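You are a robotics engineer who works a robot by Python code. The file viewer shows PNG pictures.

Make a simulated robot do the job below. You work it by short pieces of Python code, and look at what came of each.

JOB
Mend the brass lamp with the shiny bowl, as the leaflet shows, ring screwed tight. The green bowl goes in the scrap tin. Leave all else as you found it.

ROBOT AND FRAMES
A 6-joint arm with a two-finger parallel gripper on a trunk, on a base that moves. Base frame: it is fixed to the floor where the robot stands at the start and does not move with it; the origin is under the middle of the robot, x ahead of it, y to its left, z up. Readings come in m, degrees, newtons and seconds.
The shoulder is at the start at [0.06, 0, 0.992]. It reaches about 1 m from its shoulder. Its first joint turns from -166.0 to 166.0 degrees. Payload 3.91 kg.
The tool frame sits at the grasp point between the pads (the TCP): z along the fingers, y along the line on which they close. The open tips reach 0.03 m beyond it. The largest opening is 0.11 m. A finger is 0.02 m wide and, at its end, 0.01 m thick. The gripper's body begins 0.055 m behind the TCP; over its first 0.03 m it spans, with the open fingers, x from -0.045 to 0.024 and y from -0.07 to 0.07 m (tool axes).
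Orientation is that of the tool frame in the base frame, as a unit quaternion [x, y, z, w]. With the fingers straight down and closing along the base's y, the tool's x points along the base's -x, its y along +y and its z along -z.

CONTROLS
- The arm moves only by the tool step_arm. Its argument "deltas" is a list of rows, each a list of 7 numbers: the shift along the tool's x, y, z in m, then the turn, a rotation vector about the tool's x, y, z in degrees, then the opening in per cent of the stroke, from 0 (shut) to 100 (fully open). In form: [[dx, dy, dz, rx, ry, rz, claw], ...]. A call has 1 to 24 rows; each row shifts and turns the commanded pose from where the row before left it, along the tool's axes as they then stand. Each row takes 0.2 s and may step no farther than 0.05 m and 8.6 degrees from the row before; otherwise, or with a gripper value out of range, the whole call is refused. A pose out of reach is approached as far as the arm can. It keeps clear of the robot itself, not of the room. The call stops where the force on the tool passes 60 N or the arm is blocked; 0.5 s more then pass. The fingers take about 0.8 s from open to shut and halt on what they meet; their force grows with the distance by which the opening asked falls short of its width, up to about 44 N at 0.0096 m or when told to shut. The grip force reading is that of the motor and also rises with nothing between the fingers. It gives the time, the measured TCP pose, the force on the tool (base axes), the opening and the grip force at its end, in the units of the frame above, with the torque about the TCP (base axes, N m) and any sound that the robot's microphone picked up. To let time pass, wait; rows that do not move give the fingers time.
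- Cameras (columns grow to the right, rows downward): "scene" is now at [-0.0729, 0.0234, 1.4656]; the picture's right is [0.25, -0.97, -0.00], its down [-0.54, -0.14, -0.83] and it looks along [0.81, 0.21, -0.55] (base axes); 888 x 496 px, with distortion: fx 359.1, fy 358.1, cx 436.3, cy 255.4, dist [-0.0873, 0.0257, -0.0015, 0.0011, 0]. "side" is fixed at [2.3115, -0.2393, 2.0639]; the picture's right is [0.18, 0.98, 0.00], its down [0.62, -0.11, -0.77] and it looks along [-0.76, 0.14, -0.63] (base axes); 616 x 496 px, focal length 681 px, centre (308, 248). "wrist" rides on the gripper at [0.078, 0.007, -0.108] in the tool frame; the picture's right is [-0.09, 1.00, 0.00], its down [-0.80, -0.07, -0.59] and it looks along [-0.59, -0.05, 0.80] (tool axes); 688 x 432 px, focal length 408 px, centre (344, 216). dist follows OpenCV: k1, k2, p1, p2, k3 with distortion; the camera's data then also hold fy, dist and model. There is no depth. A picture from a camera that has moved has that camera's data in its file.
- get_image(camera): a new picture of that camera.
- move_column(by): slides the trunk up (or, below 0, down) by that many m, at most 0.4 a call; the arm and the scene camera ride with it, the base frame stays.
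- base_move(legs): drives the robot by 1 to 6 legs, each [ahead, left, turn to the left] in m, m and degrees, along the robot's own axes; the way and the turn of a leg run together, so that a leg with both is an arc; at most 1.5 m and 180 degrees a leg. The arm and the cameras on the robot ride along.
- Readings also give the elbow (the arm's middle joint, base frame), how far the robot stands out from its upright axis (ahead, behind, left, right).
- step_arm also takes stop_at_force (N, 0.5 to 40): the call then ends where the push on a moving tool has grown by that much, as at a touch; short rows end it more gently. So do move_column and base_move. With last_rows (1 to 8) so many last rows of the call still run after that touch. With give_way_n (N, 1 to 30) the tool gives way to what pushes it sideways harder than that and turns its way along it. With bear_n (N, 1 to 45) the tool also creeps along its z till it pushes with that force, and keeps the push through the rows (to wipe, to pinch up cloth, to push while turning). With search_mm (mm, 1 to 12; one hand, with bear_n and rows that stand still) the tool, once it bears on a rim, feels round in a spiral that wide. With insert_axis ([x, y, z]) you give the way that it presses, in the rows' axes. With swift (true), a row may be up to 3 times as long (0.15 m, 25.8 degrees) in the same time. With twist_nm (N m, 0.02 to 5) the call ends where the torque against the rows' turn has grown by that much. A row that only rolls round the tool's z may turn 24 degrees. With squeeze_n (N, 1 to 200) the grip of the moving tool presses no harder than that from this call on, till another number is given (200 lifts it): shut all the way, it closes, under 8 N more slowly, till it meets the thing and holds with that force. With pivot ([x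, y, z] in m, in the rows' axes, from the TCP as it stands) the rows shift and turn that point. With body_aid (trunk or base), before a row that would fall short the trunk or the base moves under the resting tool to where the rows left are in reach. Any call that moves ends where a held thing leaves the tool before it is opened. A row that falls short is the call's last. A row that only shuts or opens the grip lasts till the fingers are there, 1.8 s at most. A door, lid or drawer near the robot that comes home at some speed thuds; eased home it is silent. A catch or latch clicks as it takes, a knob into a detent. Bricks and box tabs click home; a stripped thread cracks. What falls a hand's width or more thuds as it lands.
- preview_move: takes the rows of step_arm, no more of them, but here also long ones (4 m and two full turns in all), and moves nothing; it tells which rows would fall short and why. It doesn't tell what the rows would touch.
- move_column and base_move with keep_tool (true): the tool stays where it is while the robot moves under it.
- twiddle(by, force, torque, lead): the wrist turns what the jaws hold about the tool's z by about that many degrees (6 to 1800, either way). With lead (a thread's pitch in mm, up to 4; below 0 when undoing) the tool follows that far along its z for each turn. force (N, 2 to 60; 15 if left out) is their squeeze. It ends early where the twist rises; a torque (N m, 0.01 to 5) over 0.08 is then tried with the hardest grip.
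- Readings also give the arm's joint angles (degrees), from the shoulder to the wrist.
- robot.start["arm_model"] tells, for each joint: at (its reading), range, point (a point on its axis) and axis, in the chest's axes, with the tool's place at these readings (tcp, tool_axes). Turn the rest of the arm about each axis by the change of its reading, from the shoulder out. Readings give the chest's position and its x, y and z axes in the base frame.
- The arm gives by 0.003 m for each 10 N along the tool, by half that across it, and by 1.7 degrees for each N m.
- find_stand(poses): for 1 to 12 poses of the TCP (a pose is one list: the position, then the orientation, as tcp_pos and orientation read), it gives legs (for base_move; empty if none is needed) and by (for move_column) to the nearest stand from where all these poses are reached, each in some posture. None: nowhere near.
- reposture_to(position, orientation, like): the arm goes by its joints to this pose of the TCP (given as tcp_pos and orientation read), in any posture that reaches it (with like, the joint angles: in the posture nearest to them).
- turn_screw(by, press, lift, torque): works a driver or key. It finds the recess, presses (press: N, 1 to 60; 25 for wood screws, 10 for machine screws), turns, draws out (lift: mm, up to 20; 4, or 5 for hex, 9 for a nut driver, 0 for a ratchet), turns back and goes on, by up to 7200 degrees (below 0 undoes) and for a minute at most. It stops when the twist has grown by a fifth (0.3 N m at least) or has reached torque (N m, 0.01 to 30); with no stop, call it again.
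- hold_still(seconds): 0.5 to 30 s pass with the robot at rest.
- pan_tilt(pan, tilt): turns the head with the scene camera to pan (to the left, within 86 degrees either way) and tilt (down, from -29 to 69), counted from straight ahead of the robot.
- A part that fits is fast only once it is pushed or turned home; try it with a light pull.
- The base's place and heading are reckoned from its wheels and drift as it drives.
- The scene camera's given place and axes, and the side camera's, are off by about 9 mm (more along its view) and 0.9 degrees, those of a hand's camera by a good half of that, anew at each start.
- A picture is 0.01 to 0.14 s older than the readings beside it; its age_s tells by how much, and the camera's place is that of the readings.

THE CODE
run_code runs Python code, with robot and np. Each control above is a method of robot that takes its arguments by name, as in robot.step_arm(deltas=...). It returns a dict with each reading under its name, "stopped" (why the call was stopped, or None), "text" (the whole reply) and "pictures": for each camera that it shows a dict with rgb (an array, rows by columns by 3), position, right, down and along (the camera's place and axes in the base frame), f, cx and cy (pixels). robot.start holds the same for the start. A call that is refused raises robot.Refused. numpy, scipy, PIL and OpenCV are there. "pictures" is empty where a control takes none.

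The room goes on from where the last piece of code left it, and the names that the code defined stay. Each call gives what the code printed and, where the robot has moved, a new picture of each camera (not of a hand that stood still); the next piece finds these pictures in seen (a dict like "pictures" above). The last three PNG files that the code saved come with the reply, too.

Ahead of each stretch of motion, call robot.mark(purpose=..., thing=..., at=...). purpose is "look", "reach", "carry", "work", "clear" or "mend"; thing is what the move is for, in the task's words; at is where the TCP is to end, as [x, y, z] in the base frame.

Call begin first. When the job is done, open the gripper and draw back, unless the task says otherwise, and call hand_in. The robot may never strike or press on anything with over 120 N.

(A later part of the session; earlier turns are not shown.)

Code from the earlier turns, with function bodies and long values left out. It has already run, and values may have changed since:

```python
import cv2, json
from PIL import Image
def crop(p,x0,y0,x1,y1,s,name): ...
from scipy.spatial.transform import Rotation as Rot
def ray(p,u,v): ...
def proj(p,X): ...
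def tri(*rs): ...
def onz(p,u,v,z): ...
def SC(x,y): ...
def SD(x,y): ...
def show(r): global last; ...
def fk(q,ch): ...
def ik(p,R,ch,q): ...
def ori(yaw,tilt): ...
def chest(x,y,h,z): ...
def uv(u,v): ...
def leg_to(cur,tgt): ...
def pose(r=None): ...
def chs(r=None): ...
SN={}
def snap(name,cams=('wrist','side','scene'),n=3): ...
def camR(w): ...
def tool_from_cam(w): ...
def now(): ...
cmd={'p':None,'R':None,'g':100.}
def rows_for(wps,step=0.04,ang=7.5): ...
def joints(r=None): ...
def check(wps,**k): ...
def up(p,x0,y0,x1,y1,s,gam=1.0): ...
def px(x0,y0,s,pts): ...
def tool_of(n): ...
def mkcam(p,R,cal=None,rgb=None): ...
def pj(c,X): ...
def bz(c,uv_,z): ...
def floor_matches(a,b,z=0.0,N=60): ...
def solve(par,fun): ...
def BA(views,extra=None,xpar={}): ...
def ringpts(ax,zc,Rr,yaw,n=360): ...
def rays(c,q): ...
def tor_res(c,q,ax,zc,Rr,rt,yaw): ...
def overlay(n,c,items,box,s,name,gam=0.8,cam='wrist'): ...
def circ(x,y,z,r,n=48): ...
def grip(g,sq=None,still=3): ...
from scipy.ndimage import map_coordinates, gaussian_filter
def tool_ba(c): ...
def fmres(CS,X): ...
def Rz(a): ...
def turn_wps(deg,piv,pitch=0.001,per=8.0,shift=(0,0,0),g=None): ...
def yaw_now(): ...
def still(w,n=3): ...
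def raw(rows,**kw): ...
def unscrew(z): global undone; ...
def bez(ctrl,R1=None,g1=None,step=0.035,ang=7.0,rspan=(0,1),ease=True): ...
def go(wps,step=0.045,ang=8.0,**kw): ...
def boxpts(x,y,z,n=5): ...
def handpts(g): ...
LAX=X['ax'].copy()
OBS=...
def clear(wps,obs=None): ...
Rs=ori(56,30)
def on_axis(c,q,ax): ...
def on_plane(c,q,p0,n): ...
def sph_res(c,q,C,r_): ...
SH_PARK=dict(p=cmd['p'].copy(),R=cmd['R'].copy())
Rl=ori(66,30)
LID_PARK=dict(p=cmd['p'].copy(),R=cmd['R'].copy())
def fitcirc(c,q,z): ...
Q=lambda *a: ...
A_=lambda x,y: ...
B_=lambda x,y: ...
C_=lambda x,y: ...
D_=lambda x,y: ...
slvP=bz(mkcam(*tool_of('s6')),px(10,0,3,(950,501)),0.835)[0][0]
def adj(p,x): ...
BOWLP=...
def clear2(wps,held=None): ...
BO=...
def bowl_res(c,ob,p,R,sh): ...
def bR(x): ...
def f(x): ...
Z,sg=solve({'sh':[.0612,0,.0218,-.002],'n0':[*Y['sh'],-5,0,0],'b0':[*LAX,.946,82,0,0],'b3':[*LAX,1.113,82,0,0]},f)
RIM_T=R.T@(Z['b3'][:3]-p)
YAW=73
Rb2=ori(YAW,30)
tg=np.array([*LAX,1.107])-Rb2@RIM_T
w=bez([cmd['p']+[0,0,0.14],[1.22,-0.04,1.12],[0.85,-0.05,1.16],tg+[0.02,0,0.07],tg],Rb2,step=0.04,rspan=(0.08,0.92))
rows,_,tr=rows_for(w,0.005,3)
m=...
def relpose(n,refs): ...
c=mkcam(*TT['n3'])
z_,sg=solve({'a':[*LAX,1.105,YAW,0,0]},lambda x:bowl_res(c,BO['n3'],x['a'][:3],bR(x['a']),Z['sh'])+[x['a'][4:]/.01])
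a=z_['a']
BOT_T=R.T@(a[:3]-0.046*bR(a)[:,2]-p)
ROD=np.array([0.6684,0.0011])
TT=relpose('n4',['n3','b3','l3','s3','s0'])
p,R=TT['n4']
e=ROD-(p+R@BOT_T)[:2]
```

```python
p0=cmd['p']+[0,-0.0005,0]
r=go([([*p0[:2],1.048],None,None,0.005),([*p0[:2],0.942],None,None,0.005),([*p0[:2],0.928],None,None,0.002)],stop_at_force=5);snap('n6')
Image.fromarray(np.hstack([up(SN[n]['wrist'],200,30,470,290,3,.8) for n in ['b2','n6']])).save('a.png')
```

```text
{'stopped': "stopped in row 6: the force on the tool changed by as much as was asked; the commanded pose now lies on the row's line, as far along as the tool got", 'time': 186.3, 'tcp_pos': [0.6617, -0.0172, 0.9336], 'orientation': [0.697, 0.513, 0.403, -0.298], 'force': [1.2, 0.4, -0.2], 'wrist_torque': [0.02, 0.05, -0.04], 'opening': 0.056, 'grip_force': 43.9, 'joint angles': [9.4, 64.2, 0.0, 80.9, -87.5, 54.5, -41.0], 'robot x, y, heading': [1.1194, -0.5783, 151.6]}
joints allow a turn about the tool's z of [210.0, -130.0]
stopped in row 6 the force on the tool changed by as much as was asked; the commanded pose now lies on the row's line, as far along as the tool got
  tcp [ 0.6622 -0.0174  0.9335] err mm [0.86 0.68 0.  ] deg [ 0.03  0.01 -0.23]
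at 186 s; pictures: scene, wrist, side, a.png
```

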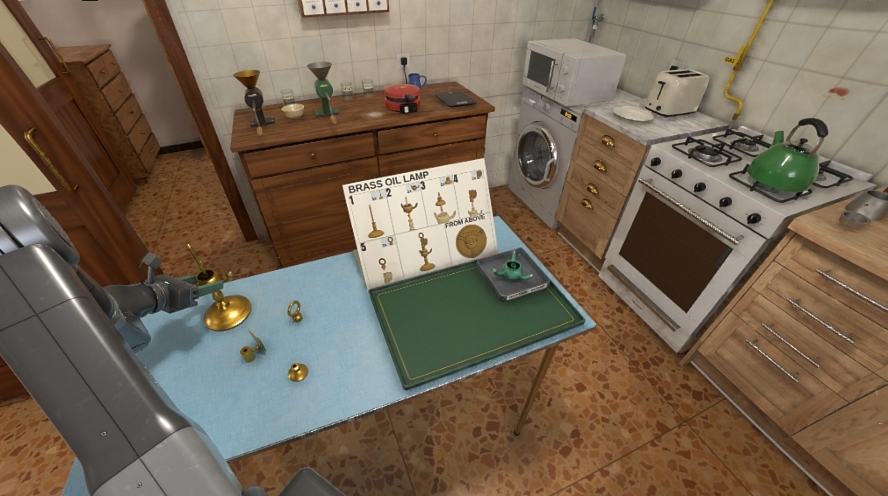

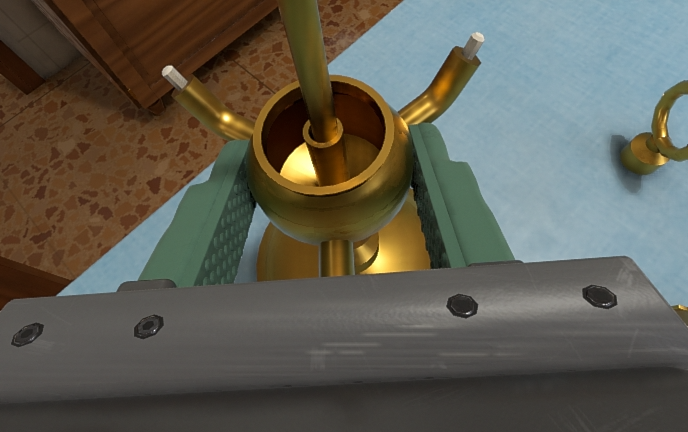

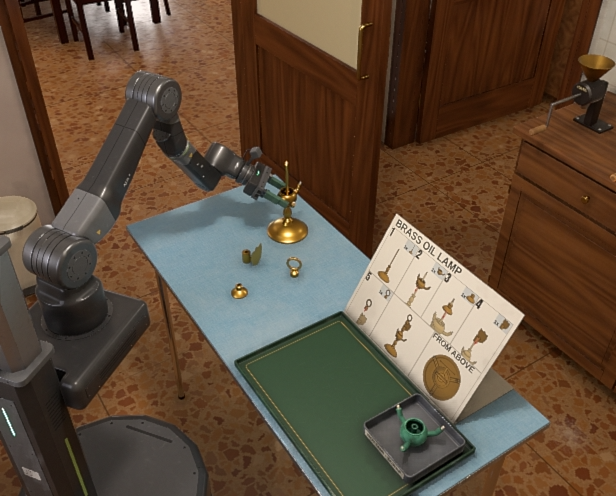

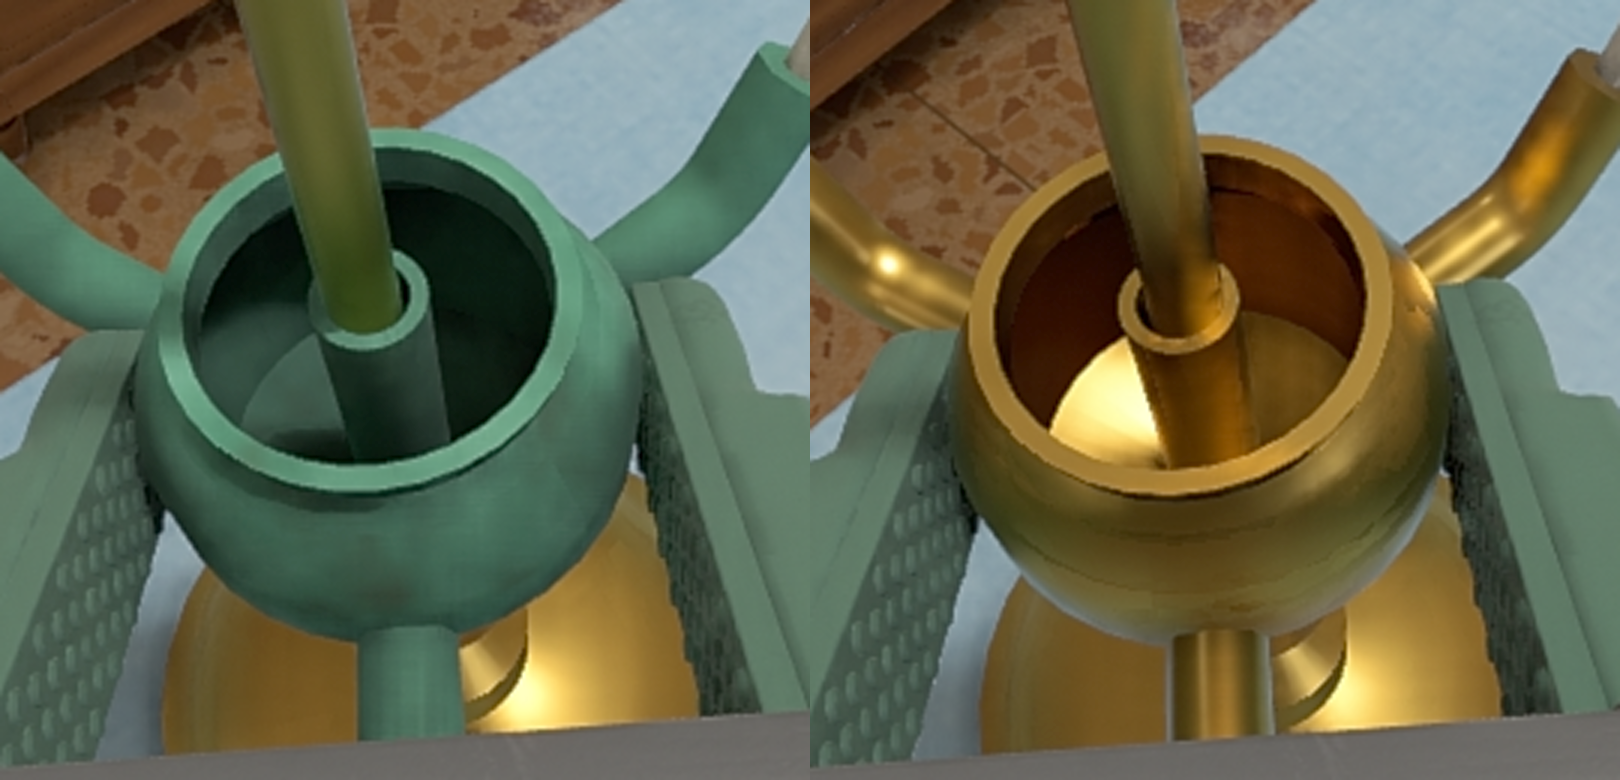

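```python
robot.mark(purpose='clear',thing='shiny bowl',at=list(map(float,cmd['p']-0.06*Rb2[:,2]+[0,0,0.012])))
grip(68,still=1)
go([(cmd['p']-0.06*Rb2[:,2]+[0,0,0.012],None,70)],step=0.025);snap('n7')
tg=LID_PARK['p']+[0,0,0.0003]
robot.mark(purpose='reach',thing='lid of the lamp',at=list(map(float,tg)))
SP={'sp%d'%i:(*(LAX+0.058*np.array([np.cos(a_),np.sin(a_)])),.009,.948) for i,a_ in enumerate(np.radians([YAW+60,YAW-60,YAW+180]))};OBS.update(SP);OBS['belly']=(*LAX,.031,.947)
w=bez([[0.65,-0.14,1.04],[0.88,-0.25,0.98],tg-0.035*Rl[:,2]+[0,0,0.005]],Rl,34,step=0.04);check(w);res=clear(w)
assert res['shieldP']>0.03 and res['sp2']>0.012
go(w);snap('l7');e=tool_of('l7')[0]-cmd['p']
go([(tg,None,28,0.012)]);snap('l8')
Image.fromarray(np.hstack([up(SN[n]['wrist'],270,110,400,280,5,.8) for n in ['l6','l8']])).save('a.png')
Image.fromarray(SN['n7']['wrist']['rgb']).save('b.png')
```

```text
{'stopped': None, 'time': 186.8, 'tcp_pos': [0.6619, -0.0174, 0.9337], 'orientation': [0.698, 0.513, 0.403, -0.296], 'force': [-0.1, 0.0, 0.5], 'wrist_torque': [0.01, 0.01, -0.01], 'opening': 0.0747, 'grip_force': 0.1, 'joint angles': [9.4, 64.2, 0.0, 81.0, -87.5, 54.5, -41.0], 'robot x, y, heading': [1.1194, -0.5783, 151.6]}
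mean force [0.22, -0.17, 0.06]
joints allow a turn about the tool's z of [210.0, -130.0]
{'stopped': None, 'time': 188.0, 'tcp_pos': [0.6478, -0.0672, 0.976], 'orientation': [0.696, 0.514, 0.403, -0.297], 'force': [-0.2, -0.1, 0.3], 'wrist_torque': [-0.02, -0.03, 0.01], 'opening': 0.0781, 'grip_force': 0.1, 'joint angles': [3.9, 58.3, 0.0, 85.1, -82.1, 57.7, -42.8], 'robot x, y, heading': [1.1194, -0.5783, 151.6]}
joints allow a turn about the tool's z of [210.0, -130.0]
  tcp [ 0.6472 -0.0673  0.9759] err mm [1.12 0.52 0.42] deg [ 0.06 -0.03 -0.06]
13 rows; min [  -0.   47.   87. -115.   58.  -43.    0.] max [ 14.  65. 129. -80.  65.  13.   0.] maxstep [3. 4. 6. 6. 2. 8. 0.]
{'foot': 0.127, 'rod': 0.047, 'ring': 0.138, 'shieldP': 0.051, 'lidP': 0.012, 'green': 0.559, 'sp0': 0.071, 'sp1': 0.072, 'sp2': 0.026, 'belly': 0.037, 'table': 0.039}
{'stopped': None, 'time': 191.1, 'tcp_pos': [0.905, -0.2001, 0.8615], 'orientation': [0.724, 0.472, 0.421, -0.274], 'force': [0.1, -1.2, 0.1], 'wrist_torque': [0.02, 0.01, -0.01], 'opening': 0.0369, 'grip_force': 0.0, 'joint angles': [14.8, 65.2, 0.0, 127.7, -115.4, 65.1, 13.5], 'robot x, y, heading': [1.1194, -0.5783, 151.6]}
joints allow a turn about the tool's z of [160.0, -180.0]
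  tcp [ 0.9056 -0.2006  0.8617] err mm [ 2.97  2.1  -1.54] deg [ 0.09 -0.08  0.19]
{'stopped': None, 'time': 192.2, 'tcp_pos': [0.917, -0.1735, 0.8403], 'orientation': [0.726, 0.472, 0.42, -0.272], 'force': [0.1, 0.0, 0.6], 'wrist_torque': [0.0, 0.03, 0.02], 'opening': 0.0308, 'grip_force': 0.1, 'joint angles': [21.0, 68.6, 0.0, 124.5, -121.1, 66.3, 12.9], 'robot x, y, heading': [1.1194, -0.5783, 151.6]}
joints allow a turn about the tool's z of [160.0, -180.0]
  tcp [ 0.9169 -0.174   0.8404] err mm [ 1.85  1.04 -0.4 ] deg [-0.06 -0.11  0.13]
at 192 s; pictures: scene, wrist, side, a.png, b.png
```

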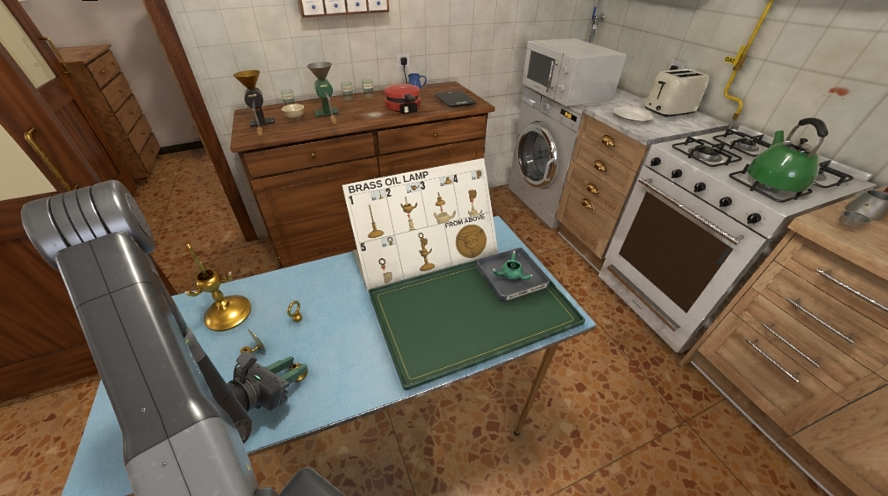

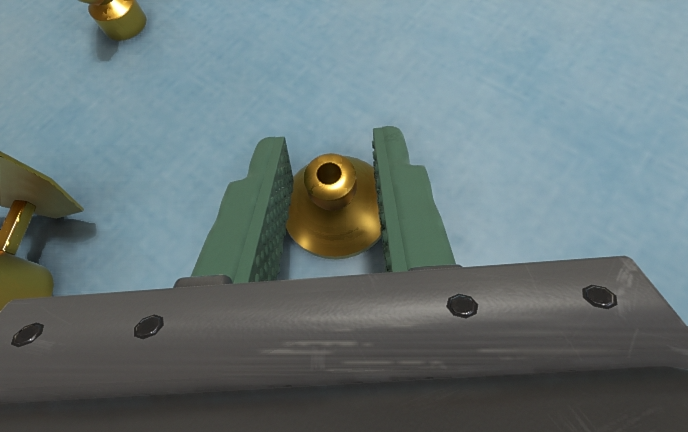

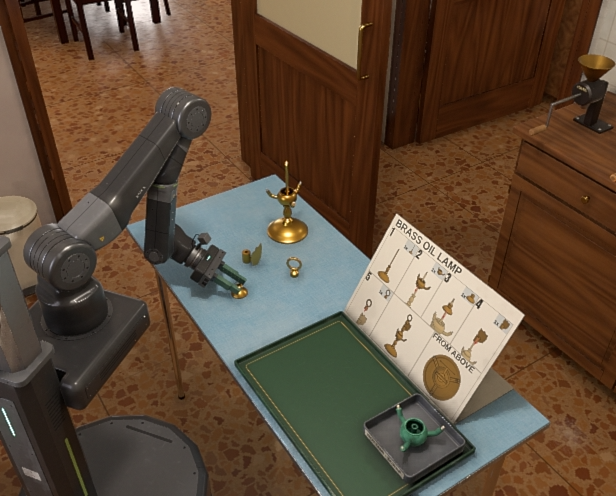

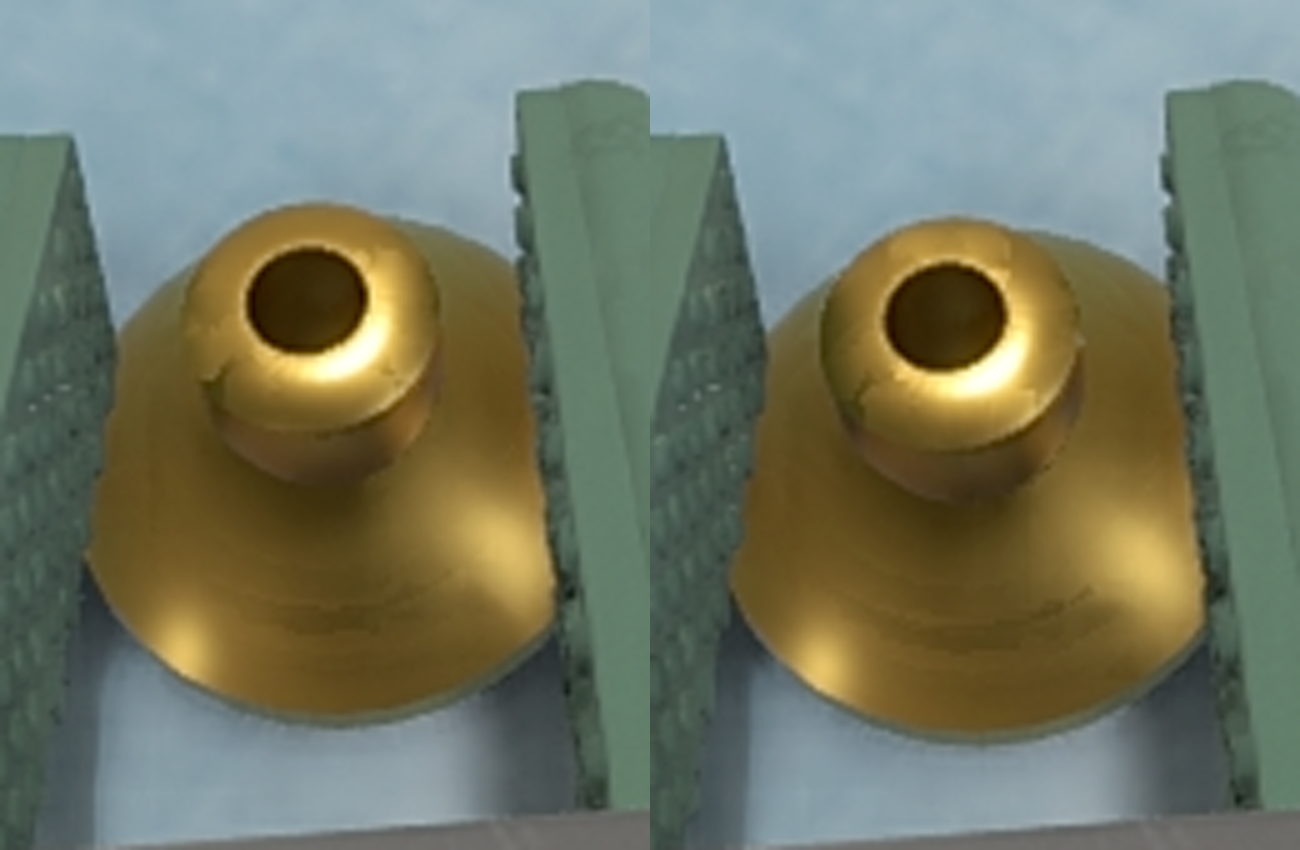

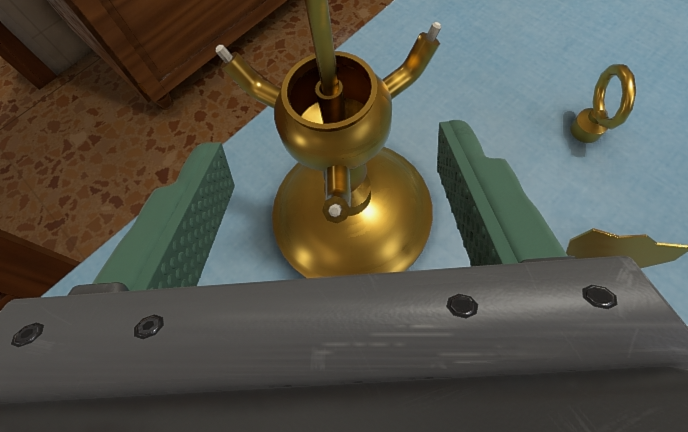

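```python
grip(0,200);snap('l9');assert 0.014<last['opening']<0.02
def hole(n,box):
    im=SN[n]['wrist']['rgb'][box[1]:box[3],box[0]:box[2]].astype(np.float32)[...,:2].mean(2);im=cv2.resize(im,None,fx=6,fy=6,interpolation=cv2.INTER_CUBIC)
    h,w_=im.shape;c0=np.array([w_/2,h/2]);pts=[]
    for it in range(2):
        pts=[]
        for t in np.linspace(0,2*np.pi,48,endpoint=False):
            rr=np.arange(36,105);v=map_coordinates(im,[c0[1]+rr*np.sin(t),c0[0]+rr*np.cos(t)],order=1,mode='nearest');i=np.argmax(np.gradient(gaussian_filter(v,1.5)));pts.append(c0+rr[i]*np.array([np.cos(t),np.sin(t)]))
        el=cv2.fitEllipse(np.float32(pts));c0=np.array(el[0])
    return (c0+.5)/6-.5+box[:2],np.array(el[1])/6
def inhand(n,box,z):
    p,R=tool_of(n);q,s=hole(n,box);print(n,q,s);return R.T@(bz(mkcam(p,R),q,z)[0][0]-p)
HB=(308,149,356,197)
LID_T=inhand('l9',HB,0.830);print(LID_T,inhand('l5',HB,0.830),inhand('l3',HB,0.976+0.118))
tg=np.array([*ROD,1.087])-Rl@LID_T-[0.0006,0.0004,0]
robot.mark(purpose='carry',thing='lid of the lamp',at=list(map(float,tg-[0,0,0.111])))
del OBS['lidP']
w=bez([cmd['p']+[0,0,0.14],[0.80,-0.10,1.13],tg+[0.015,-0.005,0.06],tg],step=0.04);check(w);res=clear(w)
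assert res['shieldP']>0.03
go(w);snap('l10');print(hole('l10',HB))
TT=relpose('l10',['n3','b3','l3','s3','s0']);p,R=TT['l10'];print('lid top',p+R@LID_T)
Image.fromarray(np.hstack([up(SN[n]['wrist'],270,110,400,285,5,.8) for n in ['l3','l10']])).save('a.png')
Image.fromarray(np.hstack([up(SN[n]['side'],258,128,315,190,12) for n in('l3','l10')])).save('b.png')
```

```text
{'stopped': None, 'time': 193.6, 'tcp_pos': [0.9165, -0.1738, 0.8407], 'orientation': [0.726, 0.472, 0.421, -0.27], 'force': [-0.8, 0.4, 0.6], 'wrist_torque': [0.02, 0.0, 0.02], 'opening': 0.0166, 'grip_force': 44.1, 'joint angles': [20.9, 68.5, 0.0, 124.5, -121.0, 66.2, 12.7], 'robot x, y, heading': [1.1194, -0.5783, 151.6]}
mean force [0.0, 0.2, -0.01]
joints allow a turn about the tool's z of [160.0, -180.0]
l9 [331.0132 172.7814] [21.7792 24.8565]
l5 [330.7725 169.3218] [21.5895 24.8119]
l3 [330.8181 169.5602] [21.7855 24.8914]
[-0.0009  0.0001  0.0187] [-0.0004  0.      0.0203] [-0.0004  0.      0.0202]
16 rows; min [   7.   37.   74. -120.   56.  -63.    0.] max [ 20.  66. 127. -70.  65.  11.   0.] maxstep [2. 5. 6. 6. 2. 8. 0.]
{'foot': 0.193, 'rod': 0.023, 'ring': 0.121, 'shieldP': 0.042, 'green': 0.543, 'sp0': 0.13, 'sp1': 0.131, 'sp2': 0.136, 'belly': 0.126, 'table': 0.024}
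{'stopped': None, 'time': 197.2, 'tcp_pos': [0.6622, -0.0117, 1.0973], 'orientation': [0.725, 0.471, 0.422, -0.273], 'force': [-0.4, 0.8, -0.6], 'wrist_torque': [0.02, -0.04, 0.01], 'opening': 0.0166, 'grip_force': 43.8, 'joint angles': [7.4, 51.5, 0.0, 73.9, -70.5, 64.5, -62.2], 'robot x, y, heading': [1.1194, -0.5783, 151.6]}
joints allow a turn about the tool's z of [230.0, -110.0]
  tcp [ 0.6622 -0.012   1.097 ] err mm [ 0.9   1.6  -0.07] deg [ 0.14 -0.21  0.16]
(array([330.9521, 172.4897]), array([21.8898, 25.0423]))
{('n3', 0.0): 60, ('n3', 0.801): 40, ('b3', 0.0): 40, ('b3', 0.801): 46, ('l3', 0.0): 60, ('l3', 0.801): 60, ('s3', 0.0): 60, ('s3', 0.801): 46, ('s0', 0.0): 60, ('s0', 0.801): 30}
rms 0.2869241707843333 1040
{'n3': array([0.    , 0.0002, 0.0006]), 'b3': array([-0.0004,  0.0003,  0.0004]), 'l3': array([ 0.0002, -0.0001, -0.0001]), 's3': array([-0.0003, -0.0003, -0.0002]), 's0': array([ 0.0003, -0.0003,  0.0001]), 'l10': array([ 0.0001,  0.0002, -0.0009])} [0.0003 0.0003 0.0003]
lid top [0.6688 0.0025 1.0862]
at 197 s; pictures: scene, wrist, side, a.png, b.png
```

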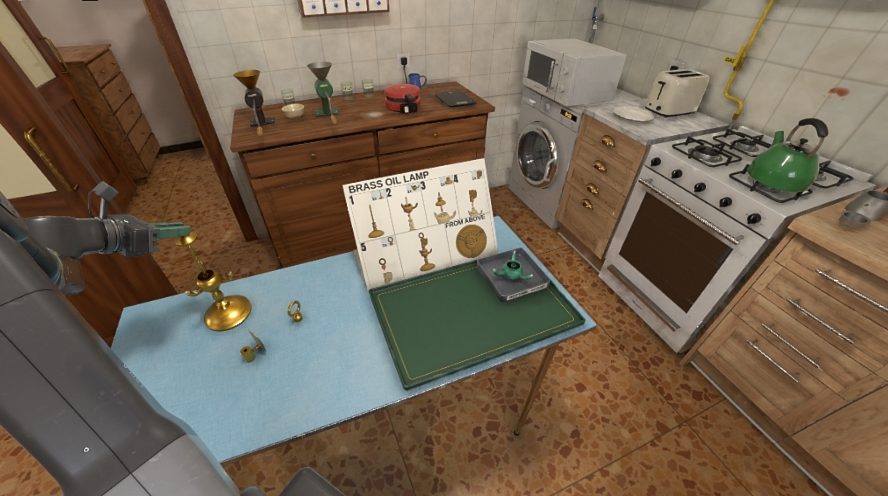

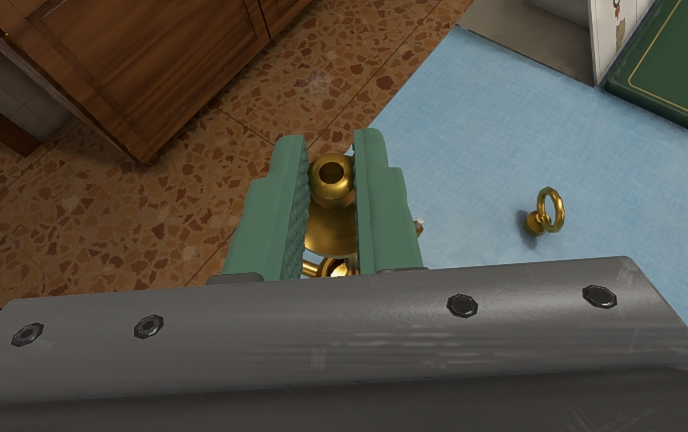

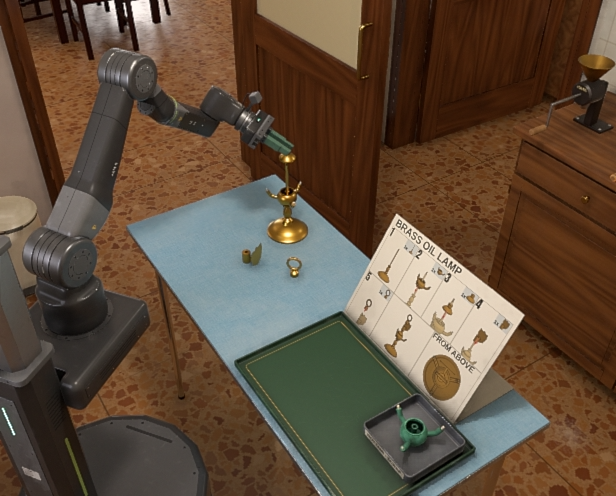

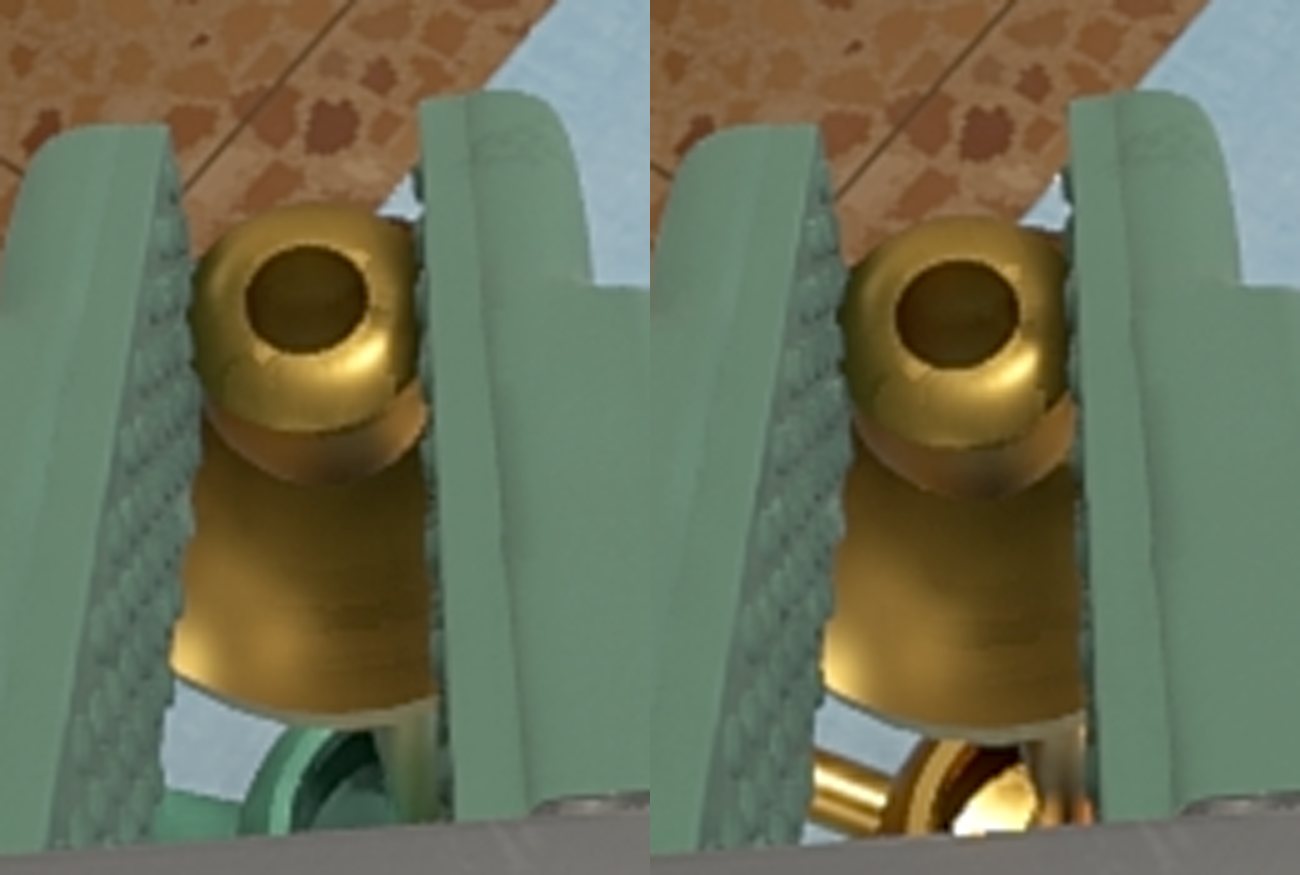

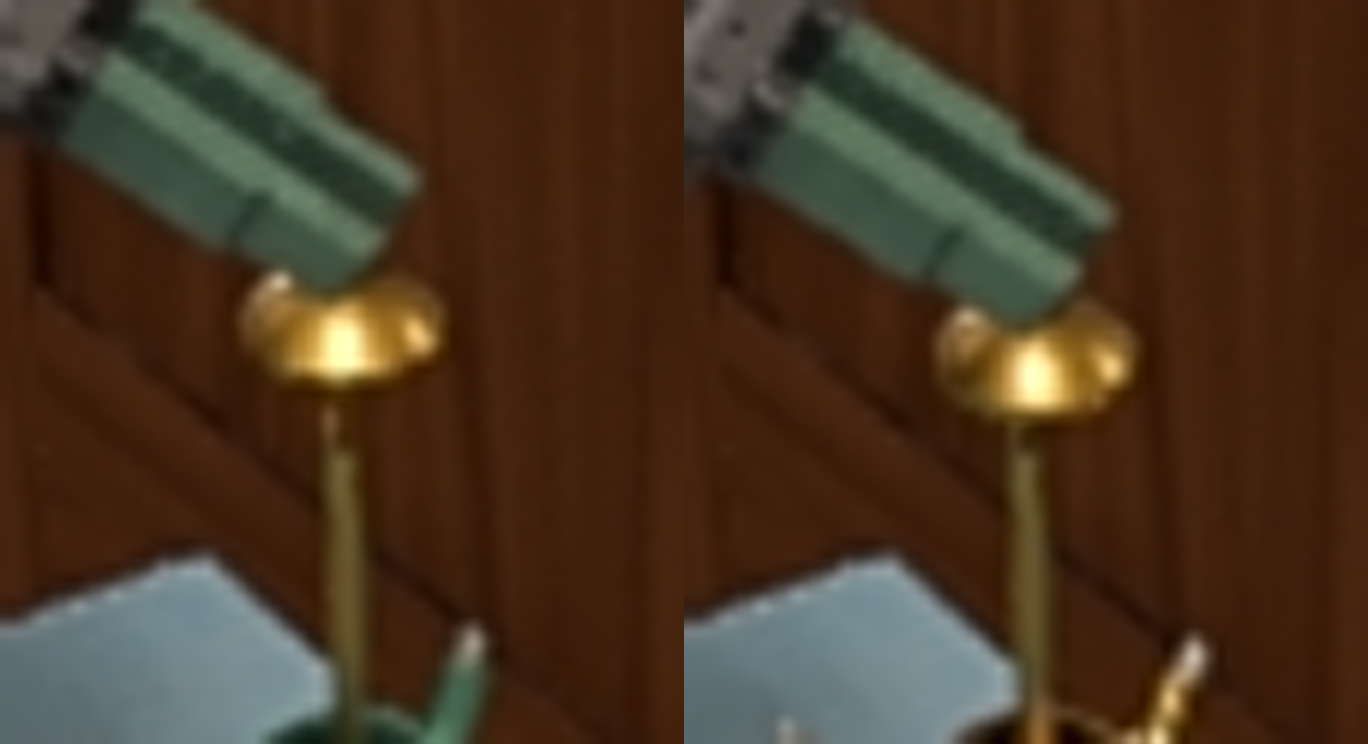

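```python
go([(cmd['p']+[-0.0004,-0.0018,-0.006],None,None)],step=0.004);snap('l11')
TT=relpose('l11',['l10','n3','b3','l3','s3','s0']);p,R=TT['l11'];e=ROD-(p+R@LID_T)[:2];print('top',p+R@LID_T,e)
assert np.linalg.norm(e)<0.002
r=go([(cmd['p']+[*e,-0.003],None,None),(cmd['p']+[*e,-0.036],None,None)],step=0.002,stop_at_force=3);snap('l12')
crop(SN['l12']['wrist'],270,110,400,285,5,'a.png')
```

```text
{'stopped': None, 'time': 197.8, 'tcp_pos': [0.6623, -0.0136, 1.0913], 'orientation': [0.725, 0.471, 0.422, -0.273], 'force': [-0.3, 0.1, -1.5], 'wrist_torque': [-0.01, -0.01, -0.02], 'opening': 0.0166, 'grip_force': 43.8, 'joint angles': [7.3, 51.9, 0.0, 74.2, -70.7, 64.4, -61.4], 'robot x, y, heading': [1.1194, -0.5783, 151.6]}
joints allow a turn about the tool's z of [230.0, -110.0]
  tcp [ 0.6621 -0.0139  1.0905] err mm [ 1.2   1.58 -0.62] deg [ 0.17 -0.11  0.16]
{('l10', 0.0): 60, ('l10', 0.801): 60, ('n3', 0.0): 60, ('n3', 0.801): 42, ('b3', 0.0): 43, ('b3', 0.801): 45, ('l3', 0.0): 60, ('l3', 0.801): 60, ('s3', 0.0): 60, ('s3', 0.801): 47, ('s0', 0.0): 60, ('s0', 0.801): 32}
rms 0.29707390303048153 1300
{'l10': array([ 0.0001,  0.0001, -0.0008]), 'n3': array([0.0001, 0.0002, 0.0005]), 'b3': array([-0.0005,  0.0002,  0.0005]), 'l3': array([ 0.0002, -0.0001, -0.0001]), 's3': array([-0.0001, -0.0004, -0.0003]), 's0': array([ 0.0005, -0.0003, -0.    ]), 'l11': array([-0.0004,  0.0003,  0.0003])} [0.0002 0.0002 0.0003]
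top [0.6682 0.0008 1.0807] [0.0002 0.0003]
{'stopped': None, 'time': 201.9, 'tcp_pos': [0.662, -0.0142, 1.0546], 'orientation': [0.725, 0.471, 0.421, -0.273], 'force': [0.1, -0.4, 0.4], 'wrist_torque': [-0.01, 0.03, -0.01], 'opening': 0.0166, 'grip_force': 44.0, 'joint angles': [7.5, 54.6, 0.0, 75.7, -72.9, 62.8, -56.9], 'robot x, y, heading': [1.1194, -0.5783, 151.6]}
joints allow a turn about the tool's z of [230.0, -110.0]
  tcp [ 0.662  -0.0143  1.0546] err mm [ 0.84  0.87 -0.45] deg [ 0.21 -0.12  0.1 ]
at 202 s; pictures: scene, wrist, side, a.png
```

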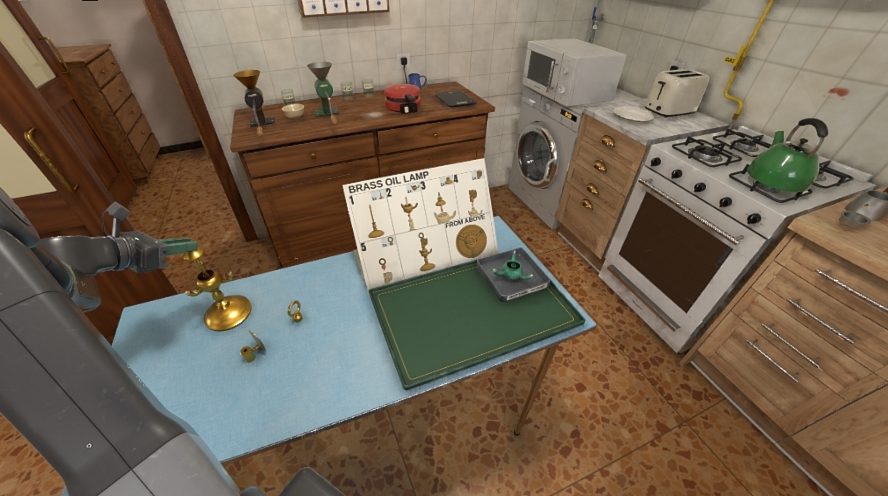

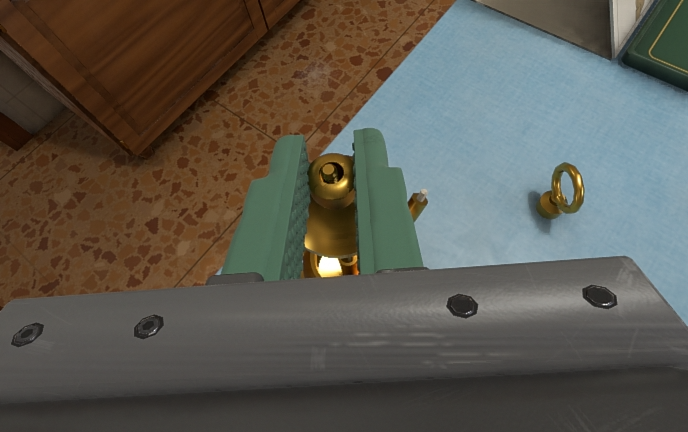

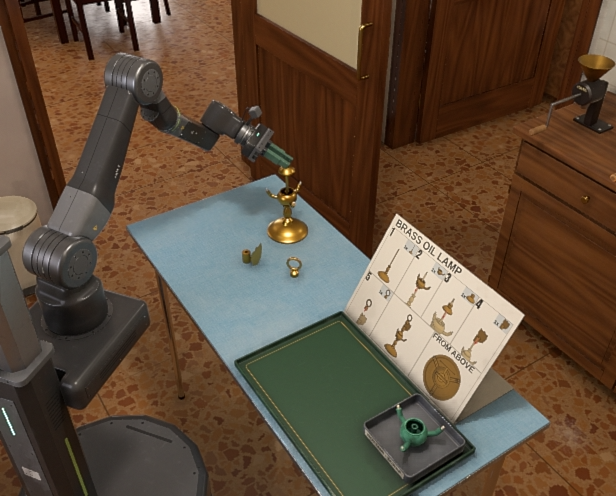

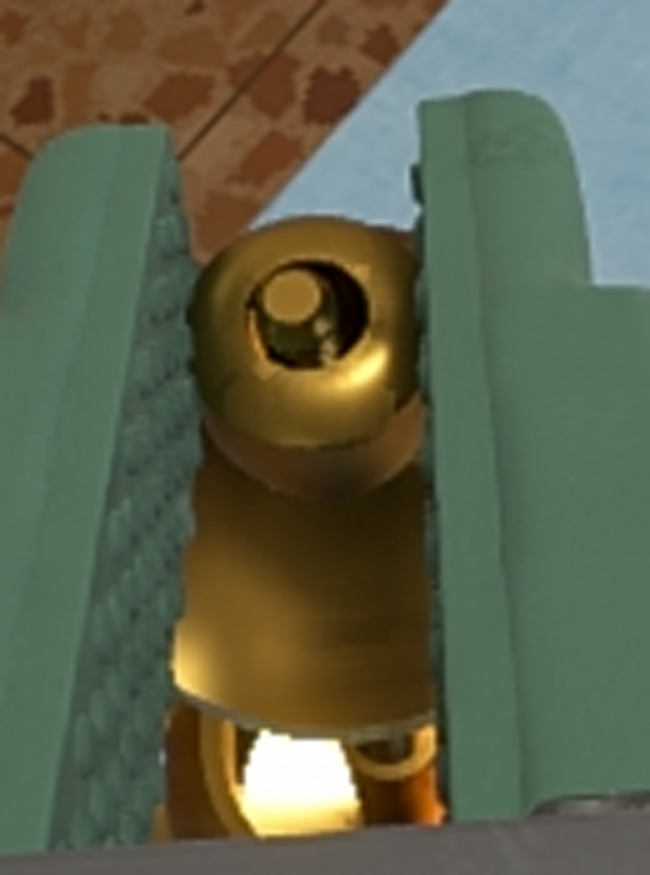

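```python
p0=cmd['p']-0.0005*Rl[:,1]
r=go([([*p0[:2],1.05],None,None,0.005),([*p0[:2],0.994],None,None,0.005),([*p0[:2],0.982],None,None,0.002)],stop_at_force=4);snap('l13')
Image.fromarray(np.hstack([up(SN[n]['wrist'],240,0,420,280,4,.8) for n in ['l2','l13']])).save('a.png')
```

```text
{'stopped': "stopped in row 20: the force on the tool changed by as much as was asked; the commanded pose now lies on the row's line, as far along as the tool got", 'time': 206.5, 'tcp_pos': [0.663, -0.0138, 0.9857], 'orientation': [0.726, 0.471, 0.421, -0.272], 'force': [-0.6, 0.8, 0.8], 'wrist_torque': [-0.03, 0.04, 0.0], 'opening': 0.0166, 'grip_force': 43.9, 'joint angles': [7.9, 60.8, 0.0, 76.6, -76.7, 60.7, -49.3], 'robot x, y, heading': [1.1194, -0.5783, 151.6]}
joints allow a turn about the tool's z of [220.0, -120.0]
stopped in row 20 the force on the tool changed by as much as was asked; the commanded pose now lies on the row's line, as far along as the tool got
  tcp [ 0.6624 -0.014   0.9861] err mm [1.72 0.92 0.  ] deg [ 0.17 -0.04  0.07]
at 207 s; pictures: scene, wrist, side, a.png
```

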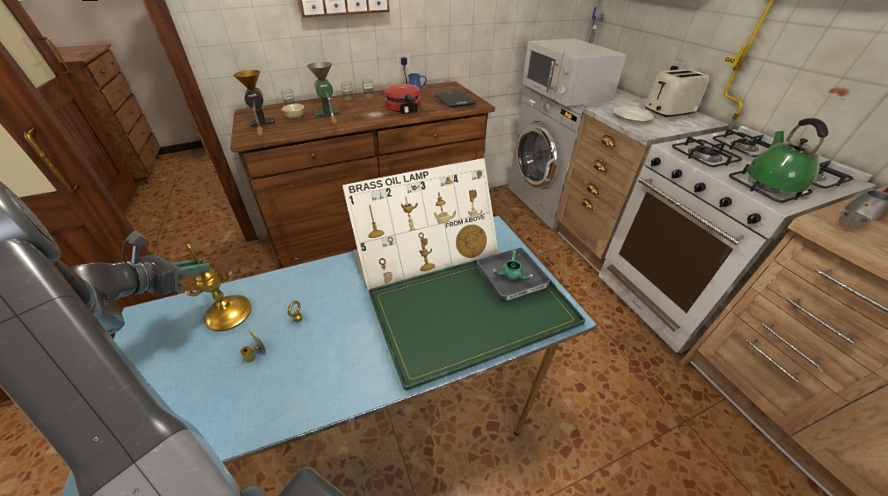

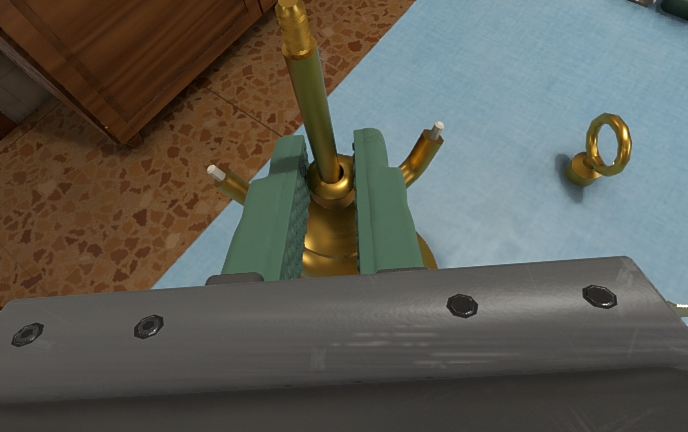

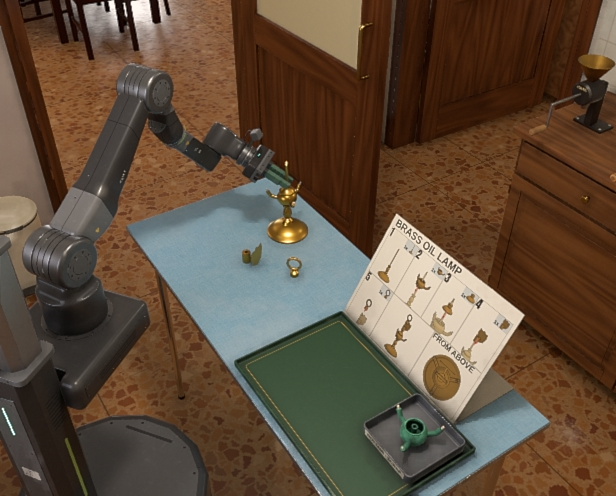

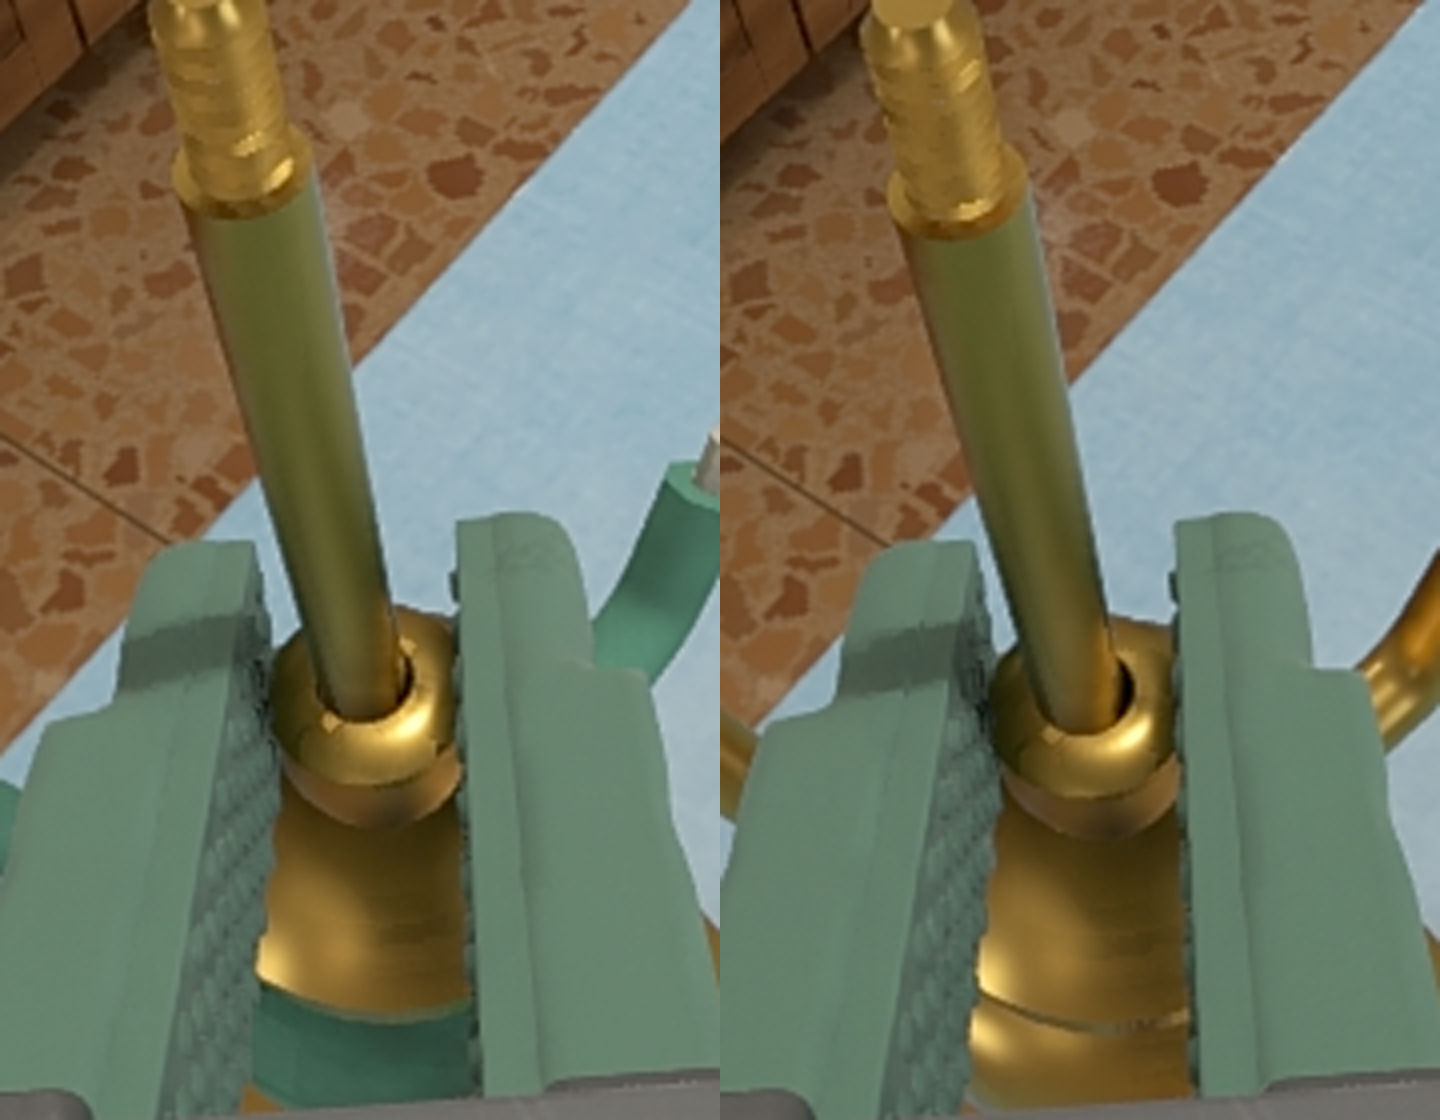

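```python
robot.mark(purpose='clear',thing='lid of the lamp',at=list(map(float,cmd['p']-0.045*Rl[:,2]+[0,0,0.005])))
grip(28,still=1)
go([(cmd['p']-0.045*Rl[:,2]+[0,0,0.005],None,36)],step=0.025);snap('l14')
tg=SH_PARK['p']+[-0.0012,-0.0008,0.0005]
robot.mark(purpose='reach',thing='shield of the lamp',at=list(map(float,tg)))
w=bez([[0.64,-0.12,1.05],[0.735,-0.215,0.93],tg-0.035*Rs[:,2]+[0,0,0.005]],Rs,40,step=0.04);check(w);res=clear(w)
assert res['sp2']>0.012 and res['rod']>0.01
go(w);snap('s7');e=tool_of('s7')[0]-cmd['p']
tg=np.r_[slvP[:2],0.823]-0.015*Rs[:,2]-0.6*e;print(tg)
go([(tg,None,32,0.012)]);snap('s8')
Image.fromarray(np.hstack([up(SN[n]['wrist'],220,0,430,280,3,.8) for n in ['s6','s8']])).save('a.png')
crop(SN['l14']['wrist'],190,40,480,280,4,'b.png')
```

```text
{'stopped': None, 'time': 207.3, 'tcp_pos': [0.6626, -0.0128, 0.9867], 'orientation': [0.725, 0.472, 0.421, -0.273], 'force': [0.0, 0.3, 0.4], 'wrist_torque': [0.02, -0.02, -0.02], 'opening': 0.0304, 'grip_force': 0.0, 'joint angles': [8.0, 60.8, 0.0, 76.5, -76.7, 60.7, -49.5], 'robot x, y, heading': [1.1194, -0.5783, 151.6]}
mean force [-0.38, -0.45, 0.1]
joints allow a turn about the tool's z of [220.0, -120.0]
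{'stopped': None, 'time': 208.3, 'tcp_pos': [0.6464, -0.0489, 1.0135], 'orientation': [0.725, 0.472, 0.421, -0.273], 'force': [-0.5, 0.0, 0.6], 'wrist_torque': [-0.03, -0.01, 0.0], 'opening': 0.0398, 'grip_force': 0.1, 'joint angles': [4.0, 57.5, 0.0, 78.0, -73.2, 63.8, -50.7], 'robot x, y, heading': [1.1194, -0.5783, 151.6]}
joints allow a turn about the tool's z of [220.0, -120.0]
  tcp [ 0.6471 -0.0491  1.0136] err mm [2.22 1.43 0.07] deg [ 0.04 -0.22  0.04]
10 rows; min [ -4.  54.  79. -78.  62. -50.   0.] max [  2.  67. 102. -70.  67. -14.   0.] maxstep [2. 3. 5. 2. 1. 6. 0.]
{'foot': 0.088, 'rod': 0.024, 'ring': 0.14, 'shieldP': 0.0, 'green': 0.655, 'sp0': 0.075, 'sp1': 0.082, 'sp2': 0.042, 'belly': 0.048, 'table': 0.029}
{'stopped': None, 'time': 210.7, 'tcp_pos': [0.7677, -0.1629, 0.8524], 'orientation': [0.764, 0.406, 0.442, -0.237], 'force': [0.3, -0.3, 0.3], 'wrist_torque': [-0.03, 0.01, 0.03], 'opening': 0.0424, 'grip_force': 0.1, 'joint angles': [0.4, 67.0, 0.0, 101.1, -78.4, 61.9, -13.2], 'robot x, y, heading': [1.1194, -0.5783, 151.6]}
joints allow a turn about the tool's z of [180.0, -150.0]
  tcp [ 0.7679 -0.1635  0.8525] err mm [ 1.1   2.47 -1.11] deg [0.18 0.06 0.2 ]
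[ 0.7831 -0.1432  0.8312]
{'stopped': None, 'time': 211.8, 'tcp_pos': [0.7841, -0.141, 0.8314], 'orientation': [0.763, 0.407, 0.442, -0.237], 'force': [0.0, 0.5, -0.7], 'wrist_torque': [0.0, 0.0, 0.0], 'opening': 0.0355, 'grip_force': 0.0, 'joint angles': [4.5, 70.0, 0.0, 100.4, -83.5, 60.8, -10.9], 'robot x, y, heading': [1.1194, -0.5783, 151.6]}
joints allow a turn about the tool's z of [180.0, -160.0]
  tcp [ 0.7847 -0.1418  0.8308] err mm [ 1.61  1.33 -0.32] deg [ 0.21 -0.11  0.19]
at 212 s; pictures: scene, wrist, side, a.png, b.png
```

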